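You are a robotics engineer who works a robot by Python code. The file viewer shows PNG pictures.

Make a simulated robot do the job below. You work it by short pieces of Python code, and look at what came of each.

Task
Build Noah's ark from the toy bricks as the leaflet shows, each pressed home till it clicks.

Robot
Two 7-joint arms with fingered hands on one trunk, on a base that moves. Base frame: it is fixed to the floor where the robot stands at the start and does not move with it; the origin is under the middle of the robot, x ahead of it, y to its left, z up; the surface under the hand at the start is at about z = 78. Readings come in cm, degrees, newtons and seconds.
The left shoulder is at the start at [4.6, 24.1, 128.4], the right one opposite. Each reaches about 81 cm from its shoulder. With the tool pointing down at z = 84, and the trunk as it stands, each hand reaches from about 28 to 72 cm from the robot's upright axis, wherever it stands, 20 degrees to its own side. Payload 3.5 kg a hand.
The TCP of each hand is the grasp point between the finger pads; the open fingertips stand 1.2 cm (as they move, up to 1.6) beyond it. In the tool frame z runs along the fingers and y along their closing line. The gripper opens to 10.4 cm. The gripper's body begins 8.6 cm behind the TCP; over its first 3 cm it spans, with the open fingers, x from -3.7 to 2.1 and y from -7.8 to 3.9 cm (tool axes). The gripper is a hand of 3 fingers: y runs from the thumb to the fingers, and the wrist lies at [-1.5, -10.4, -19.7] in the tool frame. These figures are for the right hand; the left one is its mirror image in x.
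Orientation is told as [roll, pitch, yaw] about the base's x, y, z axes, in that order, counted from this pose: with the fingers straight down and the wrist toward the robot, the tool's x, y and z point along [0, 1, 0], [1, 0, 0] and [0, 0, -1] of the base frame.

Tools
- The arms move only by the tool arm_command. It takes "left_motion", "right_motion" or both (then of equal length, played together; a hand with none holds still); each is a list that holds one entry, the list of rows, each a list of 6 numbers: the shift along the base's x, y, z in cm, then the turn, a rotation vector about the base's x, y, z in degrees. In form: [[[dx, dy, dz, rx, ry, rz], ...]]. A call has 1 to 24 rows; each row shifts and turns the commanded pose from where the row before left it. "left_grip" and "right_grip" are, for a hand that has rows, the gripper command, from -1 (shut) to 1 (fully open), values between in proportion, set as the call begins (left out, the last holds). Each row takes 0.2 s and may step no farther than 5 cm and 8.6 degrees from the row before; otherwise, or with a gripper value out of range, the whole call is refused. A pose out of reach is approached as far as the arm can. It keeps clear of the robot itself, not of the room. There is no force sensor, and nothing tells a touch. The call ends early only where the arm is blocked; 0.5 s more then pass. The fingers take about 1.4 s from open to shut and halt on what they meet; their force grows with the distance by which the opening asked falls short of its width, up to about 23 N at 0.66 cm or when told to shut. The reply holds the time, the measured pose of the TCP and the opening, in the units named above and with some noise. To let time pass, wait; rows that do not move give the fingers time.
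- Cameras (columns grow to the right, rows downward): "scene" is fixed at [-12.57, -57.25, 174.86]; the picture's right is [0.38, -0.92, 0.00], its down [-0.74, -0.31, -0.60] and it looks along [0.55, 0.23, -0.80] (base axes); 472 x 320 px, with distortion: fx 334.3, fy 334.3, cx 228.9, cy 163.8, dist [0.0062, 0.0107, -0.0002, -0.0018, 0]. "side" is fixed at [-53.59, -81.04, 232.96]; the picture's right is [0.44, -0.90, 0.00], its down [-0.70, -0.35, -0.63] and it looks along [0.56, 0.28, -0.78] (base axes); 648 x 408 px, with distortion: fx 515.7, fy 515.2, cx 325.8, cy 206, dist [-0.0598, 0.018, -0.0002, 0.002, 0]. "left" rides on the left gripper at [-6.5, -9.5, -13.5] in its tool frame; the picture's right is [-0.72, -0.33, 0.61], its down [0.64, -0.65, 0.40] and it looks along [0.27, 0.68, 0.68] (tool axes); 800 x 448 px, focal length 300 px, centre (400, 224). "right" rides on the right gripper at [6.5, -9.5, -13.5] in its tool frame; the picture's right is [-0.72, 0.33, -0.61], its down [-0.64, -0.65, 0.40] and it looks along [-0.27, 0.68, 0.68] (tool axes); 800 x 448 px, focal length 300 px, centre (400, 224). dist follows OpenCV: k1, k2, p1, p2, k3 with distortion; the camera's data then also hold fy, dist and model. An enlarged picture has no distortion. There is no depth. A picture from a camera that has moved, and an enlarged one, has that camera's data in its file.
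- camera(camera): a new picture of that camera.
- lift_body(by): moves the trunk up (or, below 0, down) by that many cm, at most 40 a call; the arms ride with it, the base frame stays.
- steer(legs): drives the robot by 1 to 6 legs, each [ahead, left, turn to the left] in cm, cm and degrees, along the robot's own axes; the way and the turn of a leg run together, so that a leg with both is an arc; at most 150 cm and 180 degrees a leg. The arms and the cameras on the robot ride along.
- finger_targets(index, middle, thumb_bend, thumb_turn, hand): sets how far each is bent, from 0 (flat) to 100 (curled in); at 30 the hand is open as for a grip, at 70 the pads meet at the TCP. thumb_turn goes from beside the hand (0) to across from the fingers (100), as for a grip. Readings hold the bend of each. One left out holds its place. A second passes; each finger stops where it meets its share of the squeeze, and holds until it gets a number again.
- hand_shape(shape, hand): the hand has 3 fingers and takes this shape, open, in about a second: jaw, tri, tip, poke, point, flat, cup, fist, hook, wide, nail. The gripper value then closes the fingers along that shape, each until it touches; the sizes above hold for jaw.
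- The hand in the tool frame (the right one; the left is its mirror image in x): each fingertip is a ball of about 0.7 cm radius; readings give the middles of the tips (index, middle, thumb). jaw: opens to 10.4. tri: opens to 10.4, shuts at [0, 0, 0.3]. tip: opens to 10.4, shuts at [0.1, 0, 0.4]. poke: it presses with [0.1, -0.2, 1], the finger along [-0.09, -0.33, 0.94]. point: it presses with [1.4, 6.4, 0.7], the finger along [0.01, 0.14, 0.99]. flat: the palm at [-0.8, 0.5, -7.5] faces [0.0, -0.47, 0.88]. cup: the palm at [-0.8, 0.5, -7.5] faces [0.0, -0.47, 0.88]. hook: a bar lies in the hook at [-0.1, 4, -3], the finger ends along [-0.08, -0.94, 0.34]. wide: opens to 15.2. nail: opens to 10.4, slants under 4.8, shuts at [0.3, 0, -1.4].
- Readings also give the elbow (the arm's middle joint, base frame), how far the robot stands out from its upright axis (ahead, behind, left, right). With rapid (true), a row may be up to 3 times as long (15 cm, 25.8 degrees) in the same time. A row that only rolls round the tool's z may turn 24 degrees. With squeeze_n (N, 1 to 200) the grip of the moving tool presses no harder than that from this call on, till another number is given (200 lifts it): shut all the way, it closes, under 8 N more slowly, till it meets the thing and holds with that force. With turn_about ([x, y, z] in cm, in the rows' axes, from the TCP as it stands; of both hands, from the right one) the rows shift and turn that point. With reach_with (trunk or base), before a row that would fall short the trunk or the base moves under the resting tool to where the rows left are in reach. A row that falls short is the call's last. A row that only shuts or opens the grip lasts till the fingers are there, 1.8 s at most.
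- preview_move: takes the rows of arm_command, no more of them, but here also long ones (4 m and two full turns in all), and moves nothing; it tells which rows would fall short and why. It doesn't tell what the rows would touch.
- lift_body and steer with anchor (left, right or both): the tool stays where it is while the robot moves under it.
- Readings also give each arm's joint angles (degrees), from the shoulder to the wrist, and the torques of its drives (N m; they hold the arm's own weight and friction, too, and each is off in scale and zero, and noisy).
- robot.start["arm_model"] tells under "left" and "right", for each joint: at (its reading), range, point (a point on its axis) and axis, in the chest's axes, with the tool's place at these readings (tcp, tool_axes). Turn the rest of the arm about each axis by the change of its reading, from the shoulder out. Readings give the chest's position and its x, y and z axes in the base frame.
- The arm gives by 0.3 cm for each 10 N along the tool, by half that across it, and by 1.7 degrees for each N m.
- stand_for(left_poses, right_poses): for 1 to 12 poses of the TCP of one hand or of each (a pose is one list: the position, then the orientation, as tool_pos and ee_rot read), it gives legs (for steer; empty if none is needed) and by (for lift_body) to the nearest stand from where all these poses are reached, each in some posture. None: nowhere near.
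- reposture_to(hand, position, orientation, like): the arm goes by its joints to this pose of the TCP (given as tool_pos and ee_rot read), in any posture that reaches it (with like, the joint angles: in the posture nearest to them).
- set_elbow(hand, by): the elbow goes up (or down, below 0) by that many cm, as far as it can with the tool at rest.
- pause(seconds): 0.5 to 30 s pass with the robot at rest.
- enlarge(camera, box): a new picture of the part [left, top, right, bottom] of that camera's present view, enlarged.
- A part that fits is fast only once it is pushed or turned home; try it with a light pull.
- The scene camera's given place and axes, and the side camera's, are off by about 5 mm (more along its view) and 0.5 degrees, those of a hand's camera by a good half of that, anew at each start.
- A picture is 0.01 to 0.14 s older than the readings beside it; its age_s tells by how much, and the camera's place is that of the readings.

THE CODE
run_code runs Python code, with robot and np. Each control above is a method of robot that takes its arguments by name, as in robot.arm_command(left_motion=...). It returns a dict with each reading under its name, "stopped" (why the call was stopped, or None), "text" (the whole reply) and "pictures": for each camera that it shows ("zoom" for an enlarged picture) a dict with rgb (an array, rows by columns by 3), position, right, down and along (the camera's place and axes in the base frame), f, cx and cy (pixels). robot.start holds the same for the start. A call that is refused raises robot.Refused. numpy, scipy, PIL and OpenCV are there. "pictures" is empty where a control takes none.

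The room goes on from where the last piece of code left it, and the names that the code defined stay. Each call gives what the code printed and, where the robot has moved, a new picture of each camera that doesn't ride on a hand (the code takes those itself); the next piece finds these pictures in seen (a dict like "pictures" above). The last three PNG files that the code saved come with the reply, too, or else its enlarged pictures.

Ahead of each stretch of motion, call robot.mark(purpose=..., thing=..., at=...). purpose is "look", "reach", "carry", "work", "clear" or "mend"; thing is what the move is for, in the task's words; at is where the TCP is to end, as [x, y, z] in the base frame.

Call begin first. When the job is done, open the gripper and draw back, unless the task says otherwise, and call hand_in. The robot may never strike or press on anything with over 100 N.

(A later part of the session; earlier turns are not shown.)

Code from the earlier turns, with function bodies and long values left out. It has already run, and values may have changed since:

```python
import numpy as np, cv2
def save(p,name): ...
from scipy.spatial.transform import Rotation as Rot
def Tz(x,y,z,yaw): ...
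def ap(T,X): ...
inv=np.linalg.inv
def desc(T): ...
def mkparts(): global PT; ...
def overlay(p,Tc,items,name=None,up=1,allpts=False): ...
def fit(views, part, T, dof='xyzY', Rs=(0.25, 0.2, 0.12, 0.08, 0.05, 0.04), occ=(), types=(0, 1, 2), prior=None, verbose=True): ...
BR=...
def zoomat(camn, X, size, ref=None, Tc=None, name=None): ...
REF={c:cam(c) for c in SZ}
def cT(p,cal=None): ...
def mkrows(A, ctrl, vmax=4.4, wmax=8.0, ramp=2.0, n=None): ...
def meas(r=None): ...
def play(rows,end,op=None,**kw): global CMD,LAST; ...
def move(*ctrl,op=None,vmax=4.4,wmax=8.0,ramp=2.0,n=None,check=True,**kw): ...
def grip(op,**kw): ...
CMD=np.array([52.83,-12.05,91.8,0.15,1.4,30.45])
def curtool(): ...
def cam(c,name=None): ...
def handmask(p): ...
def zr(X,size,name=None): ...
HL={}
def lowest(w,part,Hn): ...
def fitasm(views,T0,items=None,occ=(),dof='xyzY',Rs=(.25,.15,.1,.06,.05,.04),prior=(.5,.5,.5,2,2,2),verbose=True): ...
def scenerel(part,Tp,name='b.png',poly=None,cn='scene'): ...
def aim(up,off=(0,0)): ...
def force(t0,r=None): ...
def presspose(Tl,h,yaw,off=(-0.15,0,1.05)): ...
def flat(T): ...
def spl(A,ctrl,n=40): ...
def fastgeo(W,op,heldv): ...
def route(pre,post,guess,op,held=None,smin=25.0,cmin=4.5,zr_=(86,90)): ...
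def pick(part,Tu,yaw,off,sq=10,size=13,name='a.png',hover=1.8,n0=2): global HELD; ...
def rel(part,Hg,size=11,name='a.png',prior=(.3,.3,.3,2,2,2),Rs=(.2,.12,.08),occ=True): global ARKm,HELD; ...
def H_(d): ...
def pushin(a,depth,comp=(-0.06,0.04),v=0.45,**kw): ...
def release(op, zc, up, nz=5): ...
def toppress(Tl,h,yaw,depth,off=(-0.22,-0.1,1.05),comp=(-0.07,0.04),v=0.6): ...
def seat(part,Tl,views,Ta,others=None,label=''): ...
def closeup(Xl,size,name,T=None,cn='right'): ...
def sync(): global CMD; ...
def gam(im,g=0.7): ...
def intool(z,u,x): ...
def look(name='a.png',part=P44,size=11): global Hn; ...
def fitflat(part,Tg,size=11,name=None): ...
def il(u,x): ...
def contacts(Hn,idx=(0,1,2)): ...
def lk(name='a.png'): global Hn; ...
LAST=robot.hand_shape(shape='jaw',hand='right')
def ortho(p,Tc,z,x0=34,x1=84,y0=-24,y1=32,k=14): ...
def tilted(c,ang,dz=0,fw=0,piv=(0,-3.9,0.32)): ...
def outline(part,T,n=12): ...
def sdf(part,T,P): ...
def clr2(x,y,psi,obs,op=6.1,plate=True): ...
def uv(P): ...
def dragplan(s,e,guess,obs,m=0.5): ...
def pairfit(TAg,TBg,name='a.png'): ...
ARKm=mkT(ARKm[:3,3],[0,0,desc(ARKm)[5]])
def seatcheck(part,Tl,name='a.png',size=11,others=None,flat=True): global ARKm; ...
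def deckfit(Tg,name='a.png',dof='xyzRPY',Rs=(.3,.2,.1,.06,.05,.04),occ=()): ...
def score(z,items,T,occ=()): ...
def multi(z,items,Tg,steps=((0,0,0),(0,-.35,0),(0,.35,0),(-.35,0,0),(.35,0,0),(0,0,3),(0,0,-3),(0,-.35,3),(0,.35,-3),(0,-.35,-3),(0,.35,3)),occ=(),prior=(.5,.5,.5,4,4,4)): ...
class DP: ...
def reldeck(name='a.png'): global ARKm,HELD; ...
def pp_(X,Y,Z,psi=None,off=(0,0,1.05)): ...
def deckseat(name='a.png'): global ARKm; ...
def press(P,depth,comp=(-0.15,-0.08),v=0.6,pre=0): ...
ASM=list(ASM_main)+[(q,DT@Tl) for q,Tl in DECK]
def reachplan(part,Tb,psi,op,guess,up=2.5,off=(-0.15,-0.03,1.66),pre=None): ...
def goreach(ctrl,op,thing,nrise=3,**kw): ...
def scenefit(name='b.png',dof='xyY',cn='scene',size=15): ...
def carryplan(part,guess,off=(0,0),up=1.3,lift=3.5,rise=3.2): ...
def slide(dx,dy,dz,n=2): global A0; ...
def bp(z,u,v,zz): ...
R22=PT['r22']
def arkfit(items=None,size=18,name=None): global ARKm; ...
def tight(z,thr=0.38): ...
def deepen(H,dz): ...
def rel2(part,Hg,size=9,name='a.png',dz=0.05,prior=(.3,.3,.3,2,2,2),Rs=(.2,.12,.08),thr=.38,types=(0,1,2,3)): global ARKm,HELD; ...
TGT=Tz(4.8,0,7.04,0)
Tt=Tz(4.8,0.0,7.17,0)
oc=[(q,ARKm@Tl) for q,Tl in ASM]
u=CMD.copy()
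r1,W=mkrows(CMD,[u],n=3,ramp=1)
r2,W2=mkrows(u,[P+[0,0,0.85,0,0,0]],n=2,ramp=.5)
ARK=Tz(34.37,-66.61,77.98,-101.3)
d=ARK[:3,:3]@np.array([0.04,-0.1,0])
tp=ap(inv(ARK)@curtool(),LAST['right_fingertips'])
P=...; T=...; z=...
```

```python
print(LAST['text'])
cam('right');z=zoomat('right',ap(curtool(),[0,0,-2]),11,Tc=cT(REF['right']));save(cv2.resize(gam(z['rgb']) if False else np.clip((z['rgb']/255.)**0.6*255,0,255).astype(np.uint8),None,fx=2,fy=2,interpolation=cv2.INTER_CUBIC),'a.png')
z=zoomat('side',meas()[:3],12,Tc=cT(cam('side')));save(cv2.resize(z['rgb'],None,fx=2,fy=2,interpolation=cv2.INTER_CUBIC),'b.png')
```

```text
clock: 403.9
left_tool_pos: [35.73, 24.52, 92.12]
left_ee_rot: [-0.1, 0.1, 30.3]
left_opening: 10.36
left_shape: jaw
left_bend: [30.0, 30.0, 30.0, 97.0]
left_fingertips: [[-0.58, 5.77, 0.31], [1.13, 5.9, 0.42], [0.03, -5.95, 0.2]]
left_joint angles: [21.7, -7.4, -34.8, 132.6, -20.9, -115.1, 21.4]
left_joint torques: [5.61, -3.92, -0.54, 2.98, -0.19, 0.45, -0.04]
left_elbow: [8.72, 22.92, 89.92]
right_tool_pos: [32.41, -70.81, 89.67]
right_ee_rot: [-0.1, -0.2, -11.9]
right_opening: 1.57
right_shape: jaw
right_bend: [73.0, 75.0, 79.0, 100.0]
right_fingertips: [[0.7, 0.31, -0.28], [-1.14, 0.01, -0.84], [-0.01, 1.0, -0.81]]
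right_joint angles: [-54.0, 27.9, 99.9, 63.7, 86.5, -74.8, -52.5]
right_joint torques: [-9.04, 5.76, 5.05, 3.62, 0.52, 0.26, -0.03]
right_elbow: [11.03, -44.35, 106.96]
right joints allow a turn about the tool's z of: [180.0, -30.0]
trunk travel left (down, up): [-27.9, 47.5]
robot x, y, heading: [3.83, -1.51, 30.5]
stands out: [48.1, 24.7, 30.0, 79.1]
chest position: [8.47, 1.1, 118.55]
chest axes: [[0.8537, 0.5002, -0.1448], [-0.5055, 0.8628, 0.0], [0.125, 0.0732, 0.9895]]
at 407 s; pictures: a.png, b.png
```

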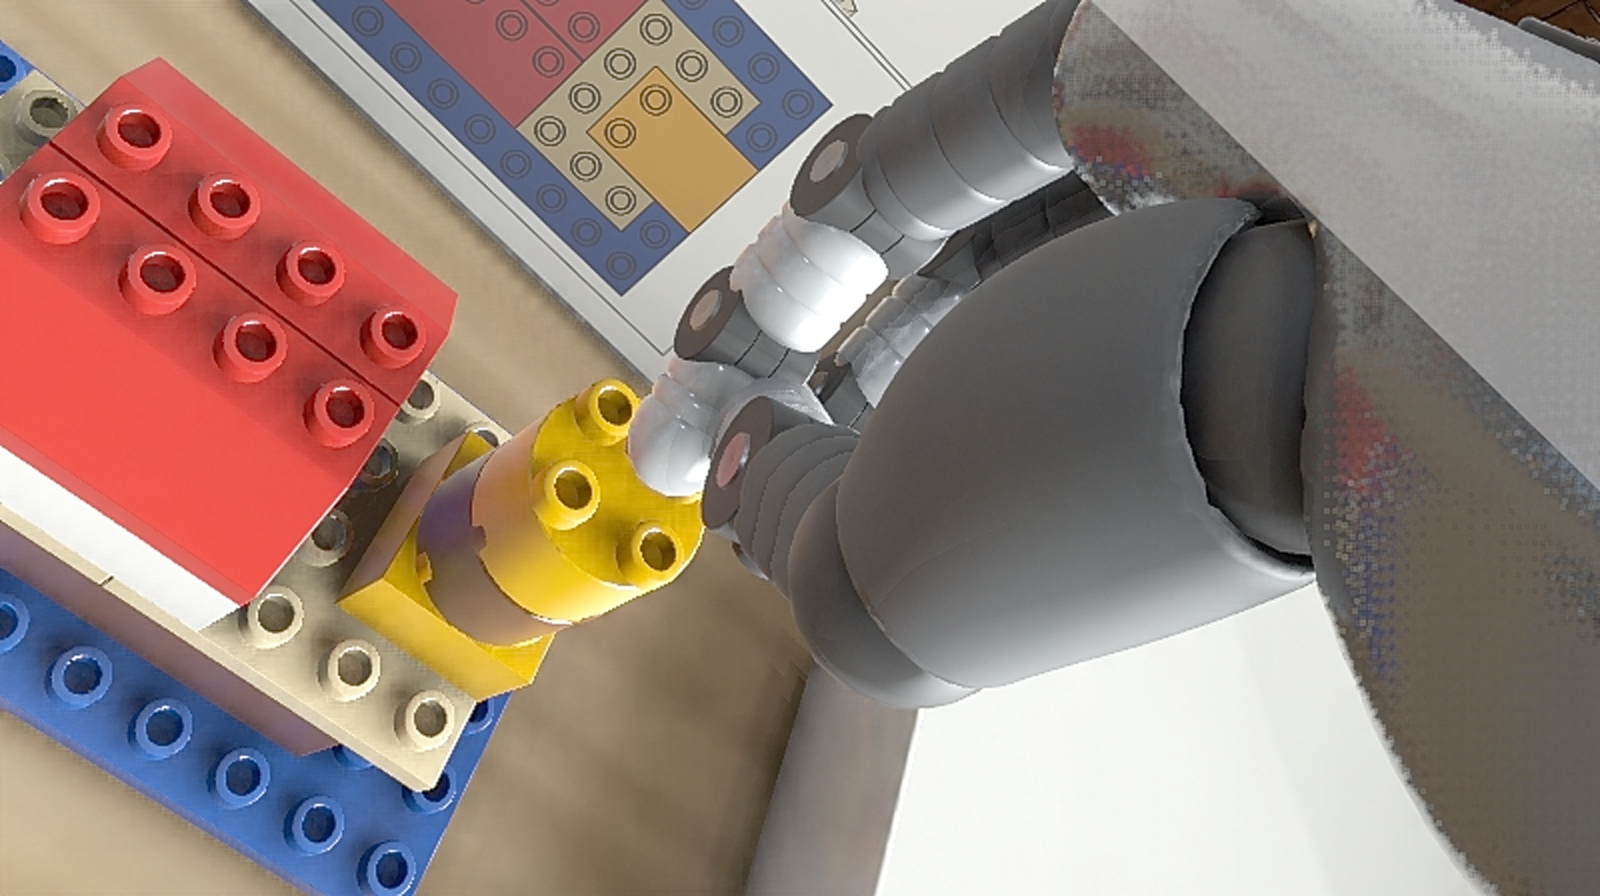

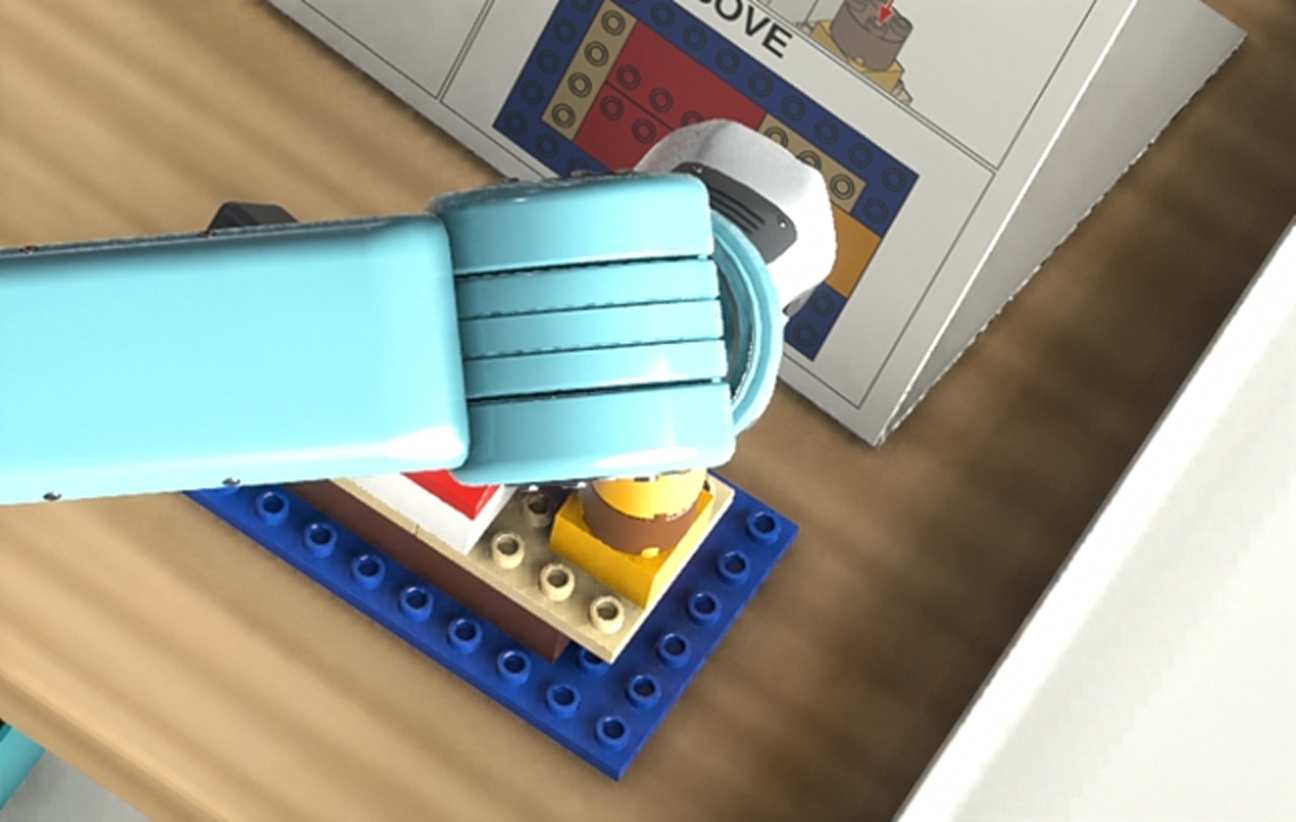

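```python
r=robot.finger_targets(index=52,middle=52,thumb_bend=86,hand='right');LAST=r
print(r['right_bend'],r['right_fingertips'],r['stopped'])
```

```text
[71.0, 74.0, 84.0, 100.0] [[0.63, 0.73, 0.05], [-1.12, 0.49, -0.8], [0.04, 1.58, -0.88]] None
at 411 s; pictures: scene, side
```

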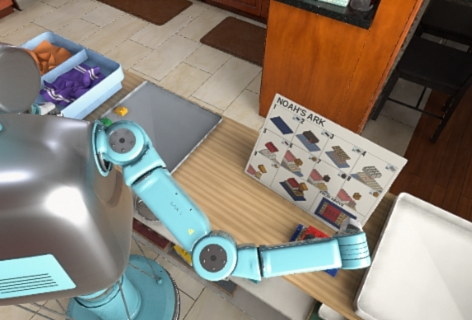

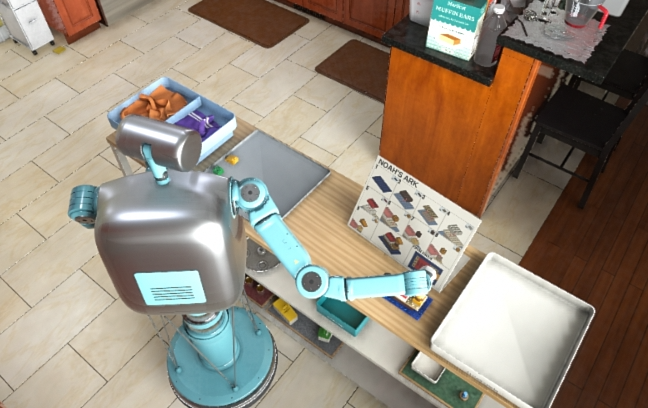

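```python
move(CMD+[0,0,1.0,0,0,0],n=2,ramp=.5,check=False)
r=robot.finger_targets(index=22,middle=78,hand='right');LAST=r
print(r['right_bend'],r['right_fingertips'],r['stopped'])
cam('right');z=zoomat('right',ap(curtool(),[0,1,-1]),7,Tc=cT(REF['right']));save(cv2.resize(np.clip((z['rgb']/255.)**0.6*255,0,255).astype(np.uint8),None,fx=2,fy=2,interpolation=cv2.INTER_CUBIC),'a.png')
```

```text
stopped: None | clock=411.5 tool_pos=[32.43, -70.77, 90.65] ee_rot=[0.0, -0.2, -11.9] opening=0.0 fingertips=[[0.73, 1.08, 0.11], [-1.15, 0.72, -0.72], [0.07, 1.72, -0.96]] joint angles=[-51.7, 28.5, 103.4, 64.5, 82.4, -78.1, -51.9] elbow=[11.61, -44.43, 106.61]
   cmd [ 32.49 -71.04  90.75   0.     0.   -11.5 ] meas-cmd [-0.06  0.27 -0.1   0.   -0.2  -0.4 ]
[33.0, 78.0, 85.0, 98.0] [[0.77, 5.74, 0.27], [-1.06, -0.76, -1.2], [0.66, 2.0, -1.23]] None
at 413 s; pictures: scene, side, a.png
```

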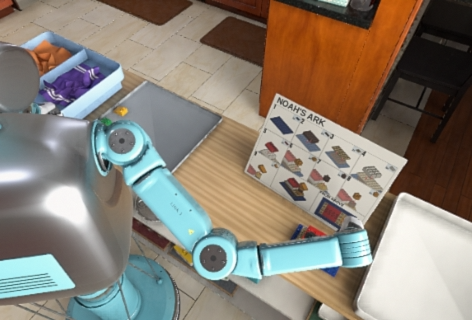

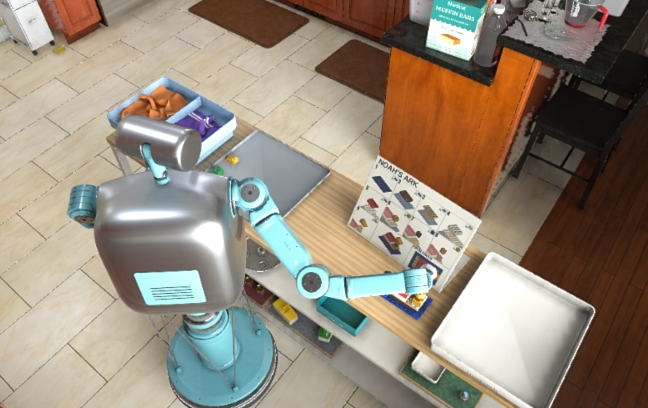

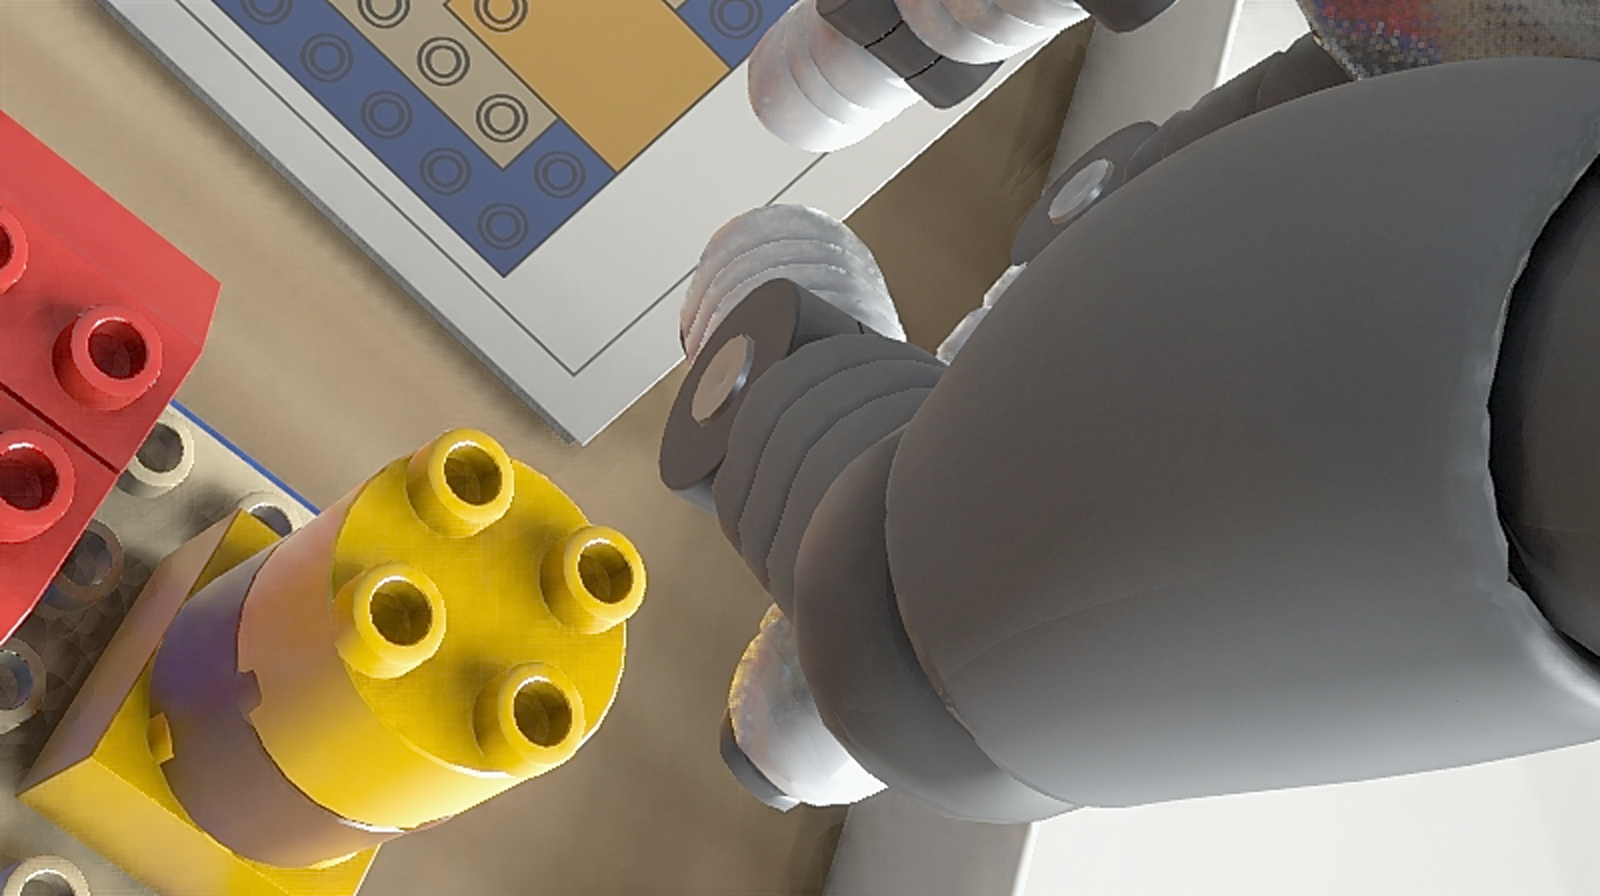

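```python
r=robot.finger_targets(index=50,middle=50,thumb_bend=50,thumb_turn=100,hand='right');LAST=r
print(r['right_bend'],r['right_fingertips'],r['stopped'],r['right_opening'])
T=arkfit(ASM)
z=zr(ap(ARKm,[4.8,0,8]),7);zt=tight(z);oc=[(q,ARKm@Tl) for q,Tl in ASM]
Tt=Tz(4.8,0.0,7.12,0);Tt[:3,:3]=Rot.from_euler('x',-4,degrees=True).as_matrix()
T=fit([(zt,cT(z))],R22,ARKm@Tt,dof='zRP',occ=oc,Rs=(.3,.2,.1,.06,.05),types=(0,1),prior=(.1,.1,.3,8,8,2));print(desc(inv(ARKm)@T))
save(overlay(zt,cT(z),[(R22,T),(R22,ARKm@ASM[-1][1])],None,2),'a.png')
```

```text
[50.0, 51.0, 51.0, 100.0] [[0.7, 3.23, 0.42], [-1.12, 3.25, 0.47], [0.04, -3.34, 0.35]] None 5.26
   ark [  34.26  -66.48   77.97    0.1    -0.12 -101.34] n 1404 med 0.31 sd [0.005 0.004 0.012 0.054 0.057 0.032]
   scores [1156, 1145, 1142, 1141, 1138, 1138, 591, 552, 390, 339, 336] 1192
[  33.31  -71.17   85.08   -1.5    -3.75 -101.42] n 97 med px 0.75 sd [0.028 0.382 0.405]
[ 4.8  -0.    7.09 -1.6  -3.63 -0.07]
at 414 s; pictures: scene, side, a.png
```

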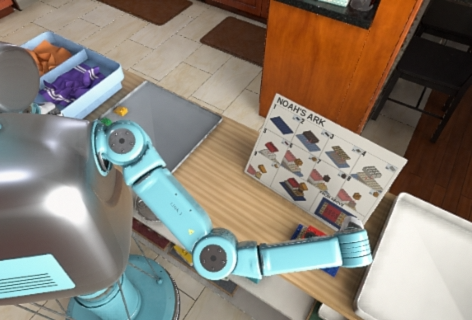

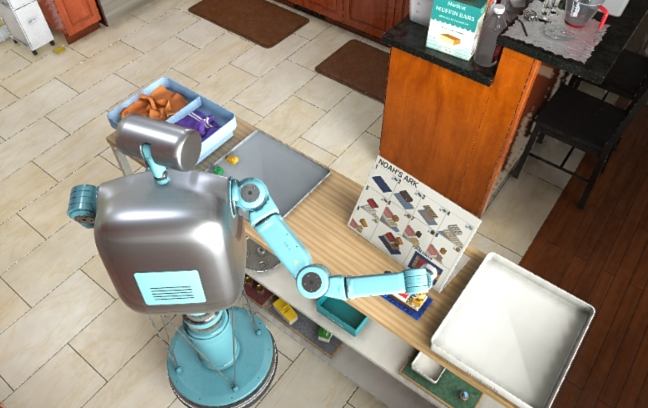

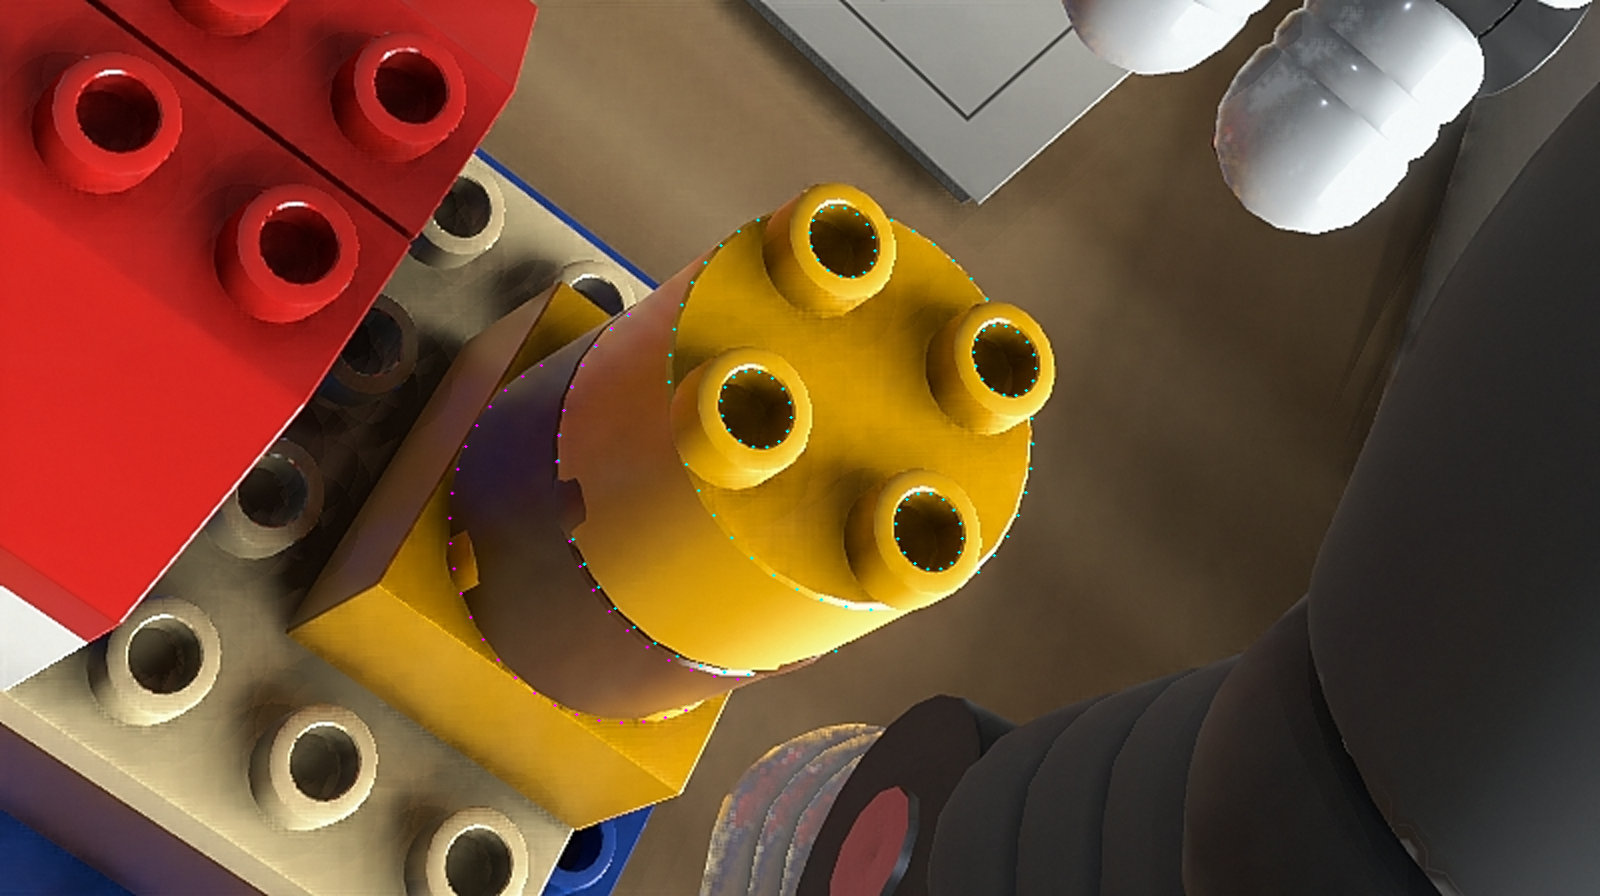

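```python
ARK=Tz(34.3,-66.52,77.98,-101.33)
print('tcp in ark',np.round(ap(inv(ARKm),meas()[:3]),2))
want=ap(ARKm,[4.72,-0.85,9.335+1.05]);P=CMD.copy();P[:2]+=(want-meas()[:3])[:2];P[:2]+=(meas()-CMD)[:2]*0.4;P[2]=88.4;print(P)
robot.mark(purpose='work',thing='yellow round brick',at=[round(v,1) for v in P[:3]])
move(P+[0,0,1.0,0,0,0],op=0,squeeze_n=200,n=5,ramp=1,check=False);t0=LAST['right_joint torques']
tp=ap(inv(ARK)@curtool(),LAST['right_fingertips']);print(np.round(tp,2))
if LAST['right_opening']<0.3 and tp[2,1]<tp[:2,1].min()-0.3:
    P=P+np.r_[ARK[:3,:3]@np.array([4.92-tp[:2,0].mean(),-0.5-tp[:2,1].mean(),0]),0,0,0]
    press(P,1.1,comp=(-0.05,-0.08))
    cam('right');print(np.round(ap(inv(ARK)@curtool(),LAST['right_fingertips']),2))
    closeup([4.6,-.8,7.2],5.5,'b.png',T=ARK)
```

```text
tcp in ark [ 4.6  -0.96 12.67]
[ 32.53662333 -71.07589683  88.4          0.           0.         -11.5       ]
stopped: None | clock=415.7 tool_pos=[32.41, -71.05, 89.4] ee_rot=[-0.1, -0.2, -11.9] opening=0.64 fingertips=[[0.65, 1.32, 0.41], [-1.12, 1.06, 0.4], [-0.02, -1.22, 0.44]] joint angles=[-50.6, 28.6, 102.4, 63.1, 82.0, -77.1, -53.3] elbow=[11.99, -44.45, 106.31]
   cmd [ 32.54 -71.08  89.4    0.     0.   -11.5 ] meas-cmd [-0.13  0.03  0.   -0.1  -0.2  -0.4 ]
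[[ 4.18  0.36 11.01]
 [ 5.94  0.09 11.03]
 [ 4.82 -2.18 10.98]]
at 416 s; pictures: scene, side
```

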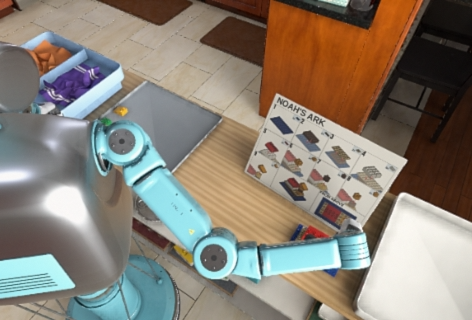

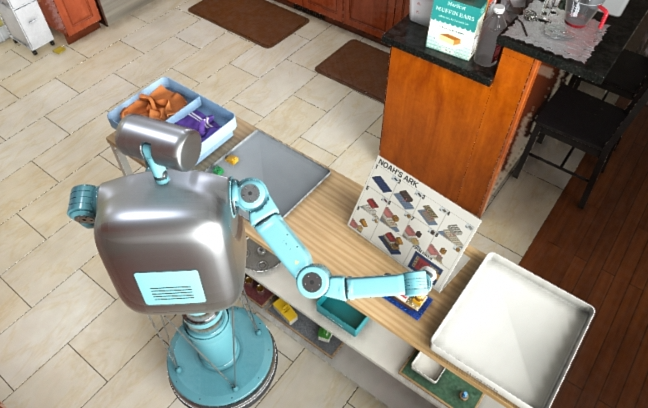

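```python
cam('right');t0=LAST['right_joint torques']
tp=ap(inv(ARK)@curtool(),LAST['right_fingertips']);print(LAST['clock'],LAST['right_opening'],LAST['right_fingertips'],np.round(tp,2))
if LAST['right_opening']<0.3 and tp[2,1]<tp[:2,1].min()-0.2:
    P=P+np.r_[ARK[:3,:3]@np.array([4.95-tp[:2,0].mean(),-0.55-tp[:2,1].mean(),0]),0,0,0]
    press(P,1.1,comp=(-0.05,-0.08))
    cam('right');print(np.round(ap(inv(ARK)@curtool(),LAST['right_fingertips']),2))
    closeup([4.6,-.8,7.2],5.5,'b.png',T=ARK)
```

```text
415.7 0.64 [[0.65, 1.32, 0.41], [-1.12, 1.06, 0.4], [-0.02, -1.22, 0.44]] [[ 4.18  0.36 11.01]
 [ 5.94  0.09 11.03]
 [ 4.82 -2.18 10.98]]
at 416 s; pictures: none, as the robot has not moved
```

```python
grip(0,squeeze_n=200)
tp=ap(inv(ARK)@curtool(),LAST['right_fingertips']);print(np.round(tp,2))
if LAST['right_opening']<0.3 and tp[2,1]<tp[:2,1].min()-0.2:
    P=P+np.r_[ARK[:3,:3]@np.array([4.95-tp[:2,0].mean(),-0.55-tp[:2,1].mean(),0]),0,0,0]
    press(P,1.1,comp=(-0.05,-0.08))
    cam('right');print(np.round(ap(inv(ARK)@curtool(),LAST['right_fingertips']),2))
    closeup([4.6,-.8,7.2],5.5,'b.png',T=ARK)
```

```text
stopped: None | clock=416.5 tool_pos=[32.39, -71.05, 89.41] ee_rot=[-0.1, -0.2, -11.9] opening=0.01 fingertips=[[0.71, 0.46, 0.39], [-1.04, 0.13, 0.32], [-0.01, -0.06, 0.21]] joint angles=[-50.6, 28.6, 102.4, 63.1, 82.0, -77.1, -53.3] elbow=[11.99, -44.45, 106.31]
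   cmd [ 32.54 -71.08  89.4    0.     0.   -11.5 ] meas-cmd [-0.15  0.03  0.01 -0.1  -0.2  -0.4 ]
[[ 4.11 -0.51 11.04]
 [ 5.86 -0.86 11.11]
 [ 4.83 -1.04 11.22]]
at 416 s; pictures: scene, side
```

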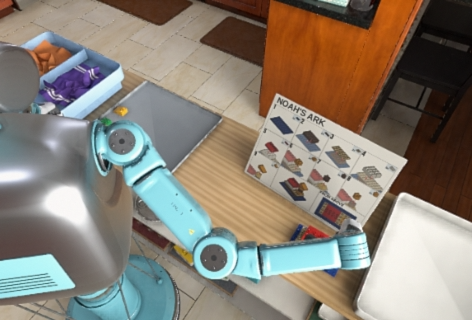

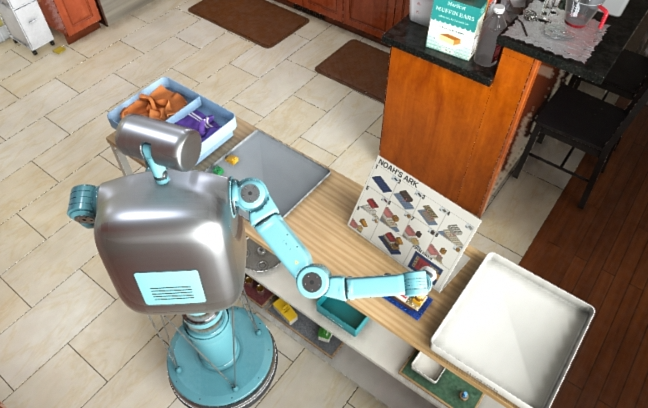

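```python
P=P+np.r_[ARK[:3,:3]@np.array([-0.02,0.12,0]),0,0,0]
d=ARK[:3,:3]@np.array([-0.05,-0.1,0])*1.1
r2,W2=mkrows(CMD,[P+[0,0,0.2,0,0,0],P+np.r_[d[:2],-1.15,0,0,0]],vmax=0.6,ramp=1);play(r2,W2[-1],squeeze_n=10);print(force(t0))
cam('right');print(np.round(ap(inv(ARK)@curtool(),LAST['right_fingertips']),2))
closeup([4.6,-.8,7.2],5.5,'b.png',T=ARK)
```

```text
stopped: None | clock=417.9 tool_pos=[32.52, -70.98, 88.45] ee_rot=[-0.5, -0.3, -11.9] opening=0.01 fingertips=[[0.55, 0.62, 0.38], [-1.15, 0.04, 0.23], [-0.1, -0.05, 0.17]] joint angles=[-49.4, 28.7, 101.5, 61.7, 81.6, -75.8, -55.0] elbow=[12.3, -44.28, 105.45]
   cmd [ 32.56 -71.    87.25   0.     0.   -11.5 ] meas-cmd [-0.04  0.02  1.2  -0.5  -0.3  -0.4 ]
(array([  2.4,   3.1, -20.2]), -19.6)
[[ 4.18 -0.24 10.09]
 [ 5.88 -0.84 10.25]
 [ 4.82 -0.92 10.3 ]]
at 418 s; pictures: scene, side, b.png
```

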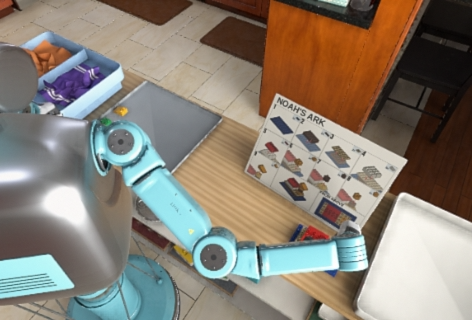

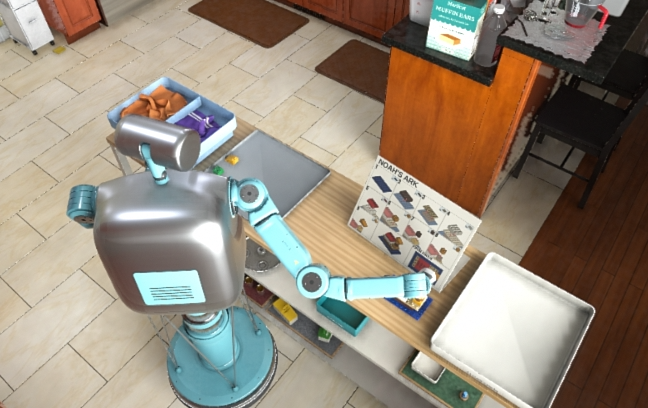

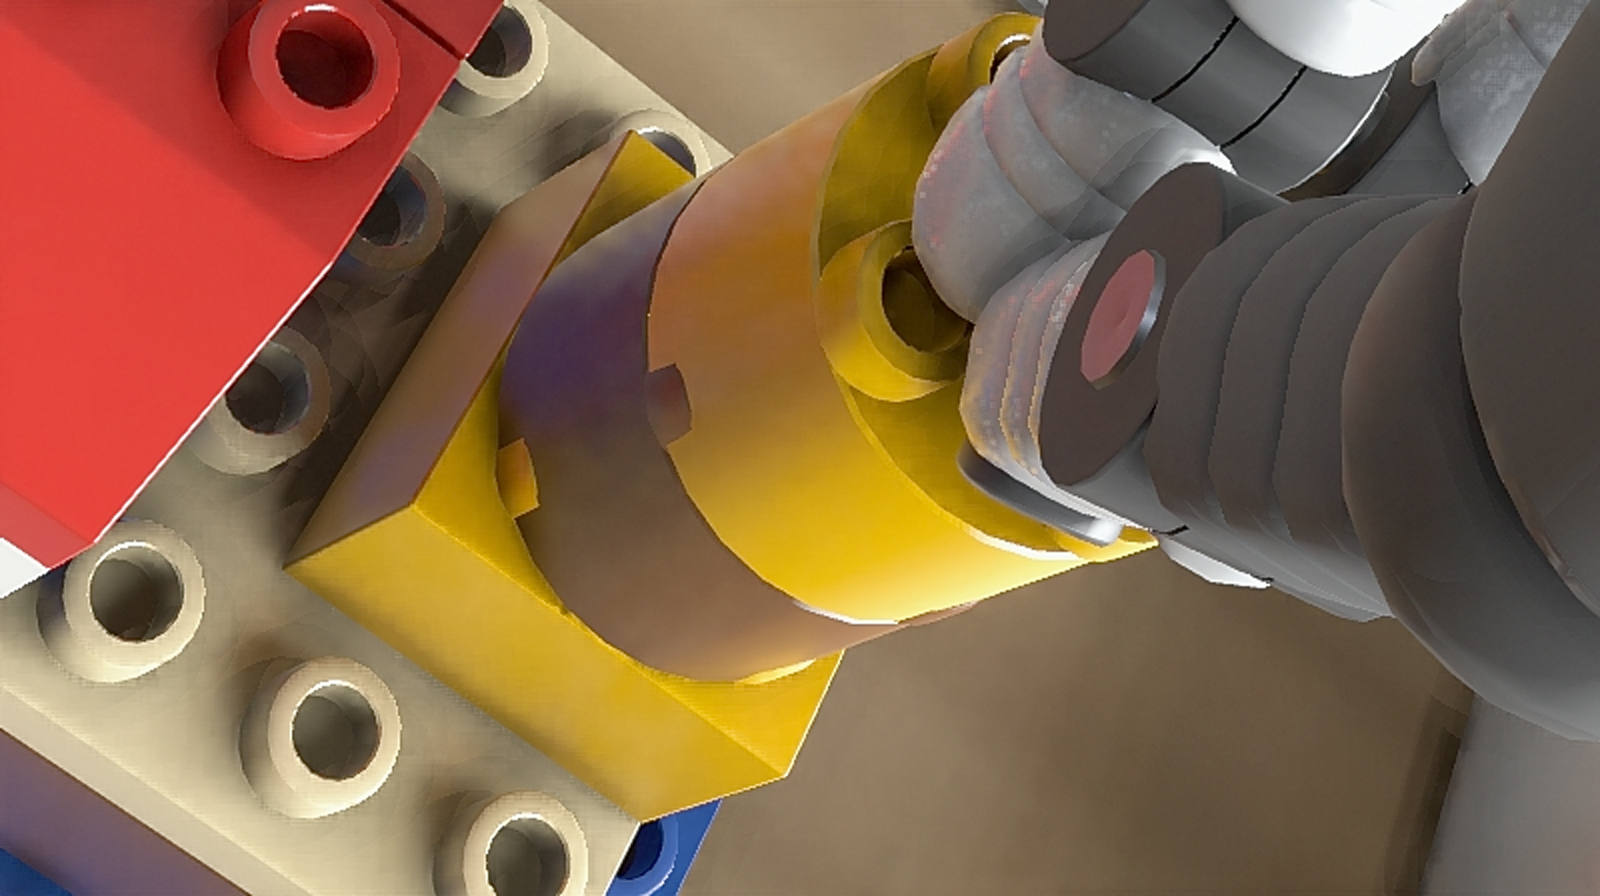

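```python
T=arkfit(ASM)
z=zr(ap(ARKm,[4.6,-1,7.2]),5.5);z['mask'][:]=False
save(overlay(z,cT(z),[(q,ARKm@Tl) for q,Tl in ASM[-2:]]+[(R22,ARKm@TGT)],None,2),'a.png')
z=zoomat('side',ap(ARKm,[4.8,0,6]),8,Tc=cT(cam('side')));save(cv2.resize(z['rgb'],None,fx=2,fy=2,interpolation=cv2.INTER_CUBIC),'b.png')
```

```text
ark [  34.26  -66.51   78.08   -0.05   -0.06 -101.44] n 1363 med 0.29 sd [0.004 0.004 0.011 0.053 0.061 0.033]
   scores [907, 905, 902, 848, 535, 512, 431, 395, 375, 370, 324] 1161
at 418 s; pictures: a.png, b.png
```

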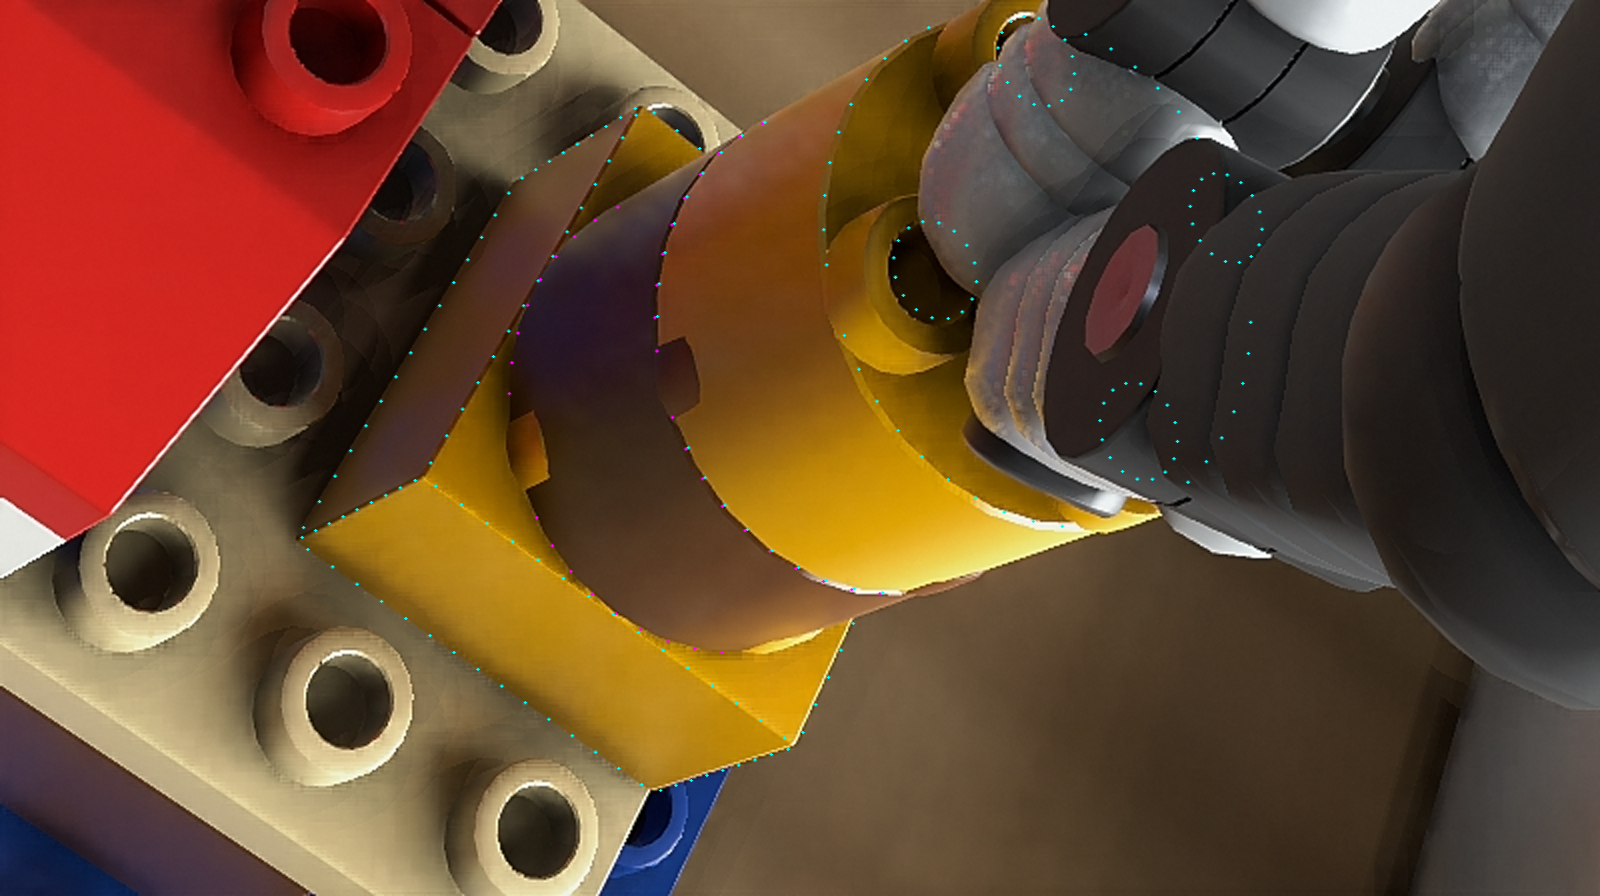

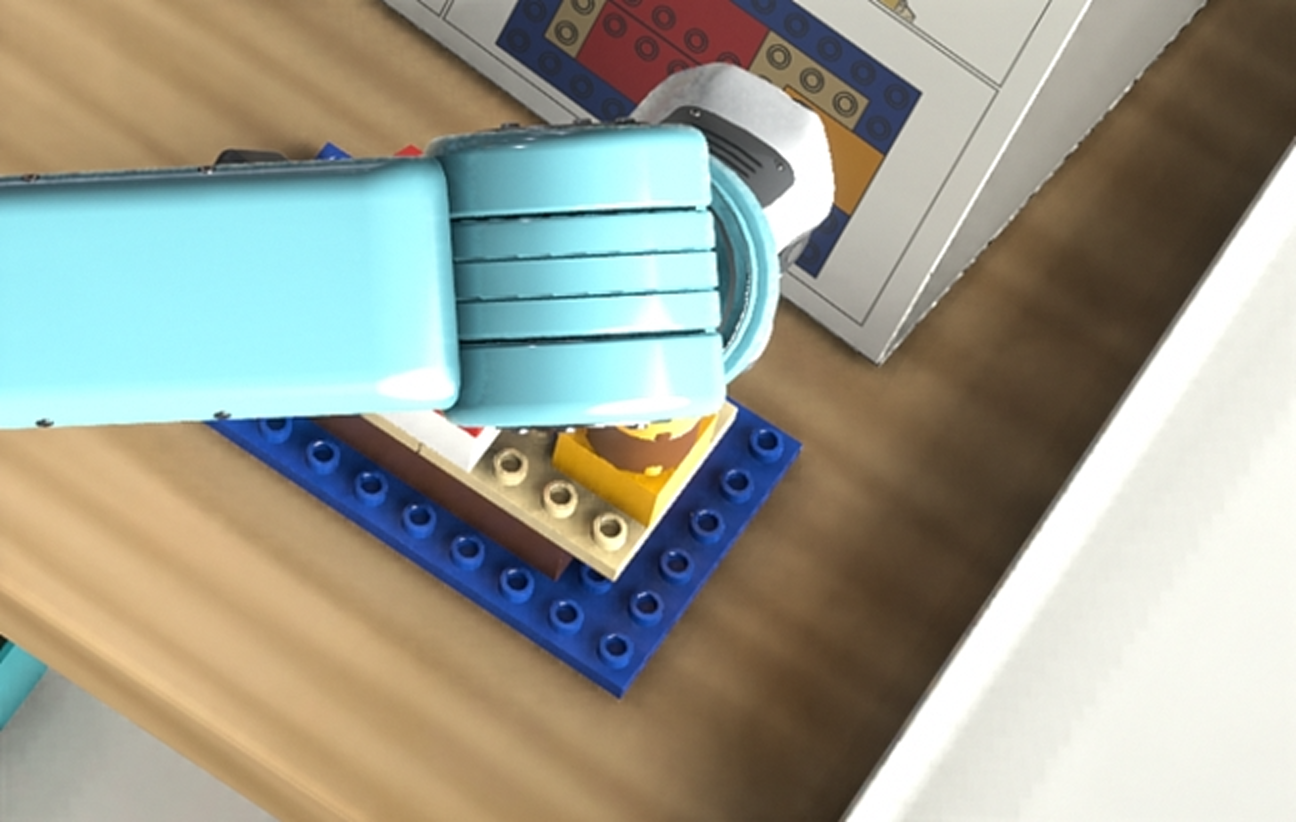

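```python
ASM.append((R22,TGT.copy()));ARK=Tz(34.28,-66.53,77.98,-101.4)
S23=PT['s23'];print(np.round(S23.V,2),S23.studs)
zz=zoomat('scene',[61.3,21,79],14,Tc=cT(cam('scene')))
Tys=fit([(zz,cT(zz))],S23,BR['yslope'][1],dof='xyY',Rs=(.4,.3,.2,.12,.08));save(overlay(zz,cT(zz),[(S23,Tys)],None,3),'a.png');BR['yslope'][1]=Tys
pk=ap(Tys,[0,1.0,1.6]);pl=ap(ARK,[4.6,0,10.6])
for nm,ps in dict(A=[[*pk,0,0,-7.6],[*pl,0,0,168.6]],A2=[[*pl,0,0,168.6]],B=[[*pk,0,0,172.4],[*pl,0,0,-11.4]],B2=[[*pk,0,0,172.4]]).items():
    r=robot.stand_for(right_poses=[[float(v) for v in p] for p in ps]);print(nm,r['text'] if isinstance(r,dict) else r)
r=robot.stand_for(left_poses=[[*map(float,pk),0,0,-7.6]]);print('L',r['text'])
for j in robot.start['arm_model']['right']['joints'] if 'joints' in robot.start['arm_model']['right'] else []: print(j)
print(str(robot.start['arm_model']['right'])[:1500])
```

```text
[[-1.57 -2.37  0.  ]
 [-1.57  2.37  0.  ]
 [-1.57  2.37  1.89]
 [-1.57  0.8   1.89]
 [-1.57 -2.37  0.65]
 [ 1.57 -2.37  0.  ]
 [ 1.57  2.37  0.  ]
 [ 1.57  2.37  1.89]
 [ 1.57  0.8   1.89]
 [ 1.57 -2.37  0.65]] [[-0.8  1.6]
 [ 0.8  1.6]]
[ 61.31  20.98  78.34   0.     0.   172.24] n 182 med px 0.28 sd [0.014 0.017 0.445]
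A legs: [[0.0, -7.5, 0.0]]
by: -10.0
A2 legs: [[-7.5, -15.0, 0.0]]
by: 0.0
B legs: [[0.0, -7.5, 0.0], [0.0, 0.0, 15.0]]
by: -10.0
B2 legs: [[15.0, 7.5, 0.0]]
by: -10.0
L legs: []
by: -20.0
{'at': [-4.6, 50.67, 12.64, 140.83, 43.11, -88.61, 30.77], 'range': [[-66.0, 170.0], [-23.0, 147.0], [-147.0, 147.0], [2.0, 144.0], [-164.0, 164.0], [-115.0, 115.0], [-172.0, 172.0]], 'point': [[2.0, -17.35, 0.0], [2.0, -24.05, 0.0], [1.54, -31.05, -5.72], [3.3, -47.78, -18.79], [11.3, -44.93, -14.87], [23.84, -35.23, -4.51], [27.46, -35.23, -8.65]], 'axis': [[0.0, -1.0, 0.0], [-0.9968, 0.0, 0.0803], [-0.0509, -0.7735, -0.6317], [-0.1575, -0.6184, 0.7699], [0.6623, 0.5121, 0.5469], [0.3855, -0.8588, 0.3373], [0.6584, -0.0001, -0.7527]], 'slides': [False, False, False, False, False, False, False], 'tcp': [35.69, -33.73, -23.43], 'tool_axes': [[-0.0005, 1.0, -0.0006], [0.9973, 0.0006, 0.0728], [0.0728, -0.0005, -0.9973]]}
at 418 s; pictures: scene, side, a.png
```

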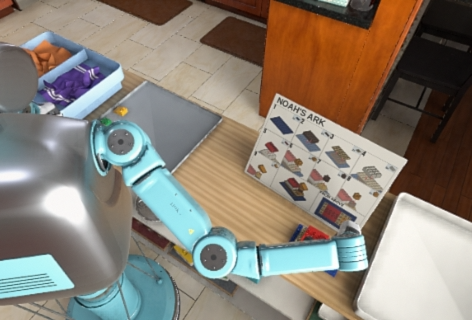

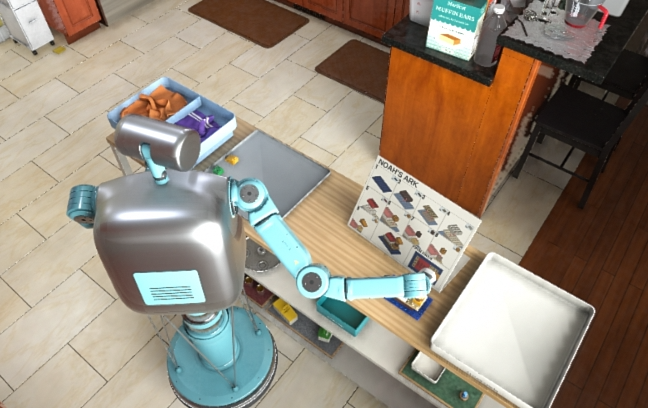

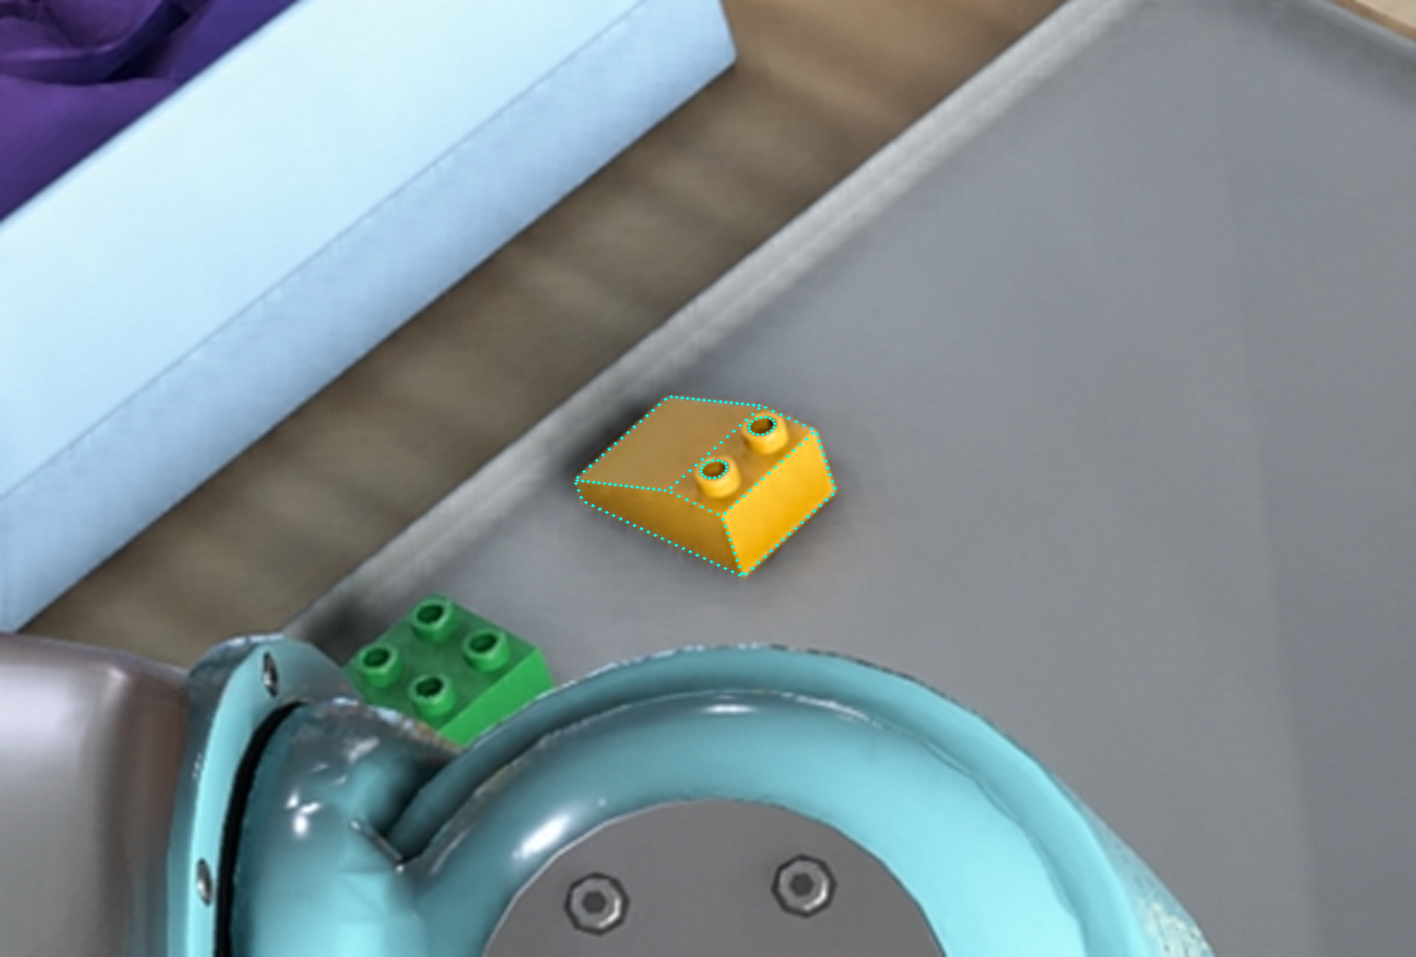

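```python
zl=cam('left');save(cv2.resize(zl['rgb'],None,fx=2,fy=2,interpolation=cv2.INTER_CUBIC),'a.png')
zs=zoomat('scene',[58,32,84],40,Tc=cT(cam('scene')));save(cv2.resize(zs['rgb'],None,fx=3,fy=3,interpolation=cv2.INTER_CUBIC),'b.png')
```

```text
at 418 s; pictures: a.png, b.png
```

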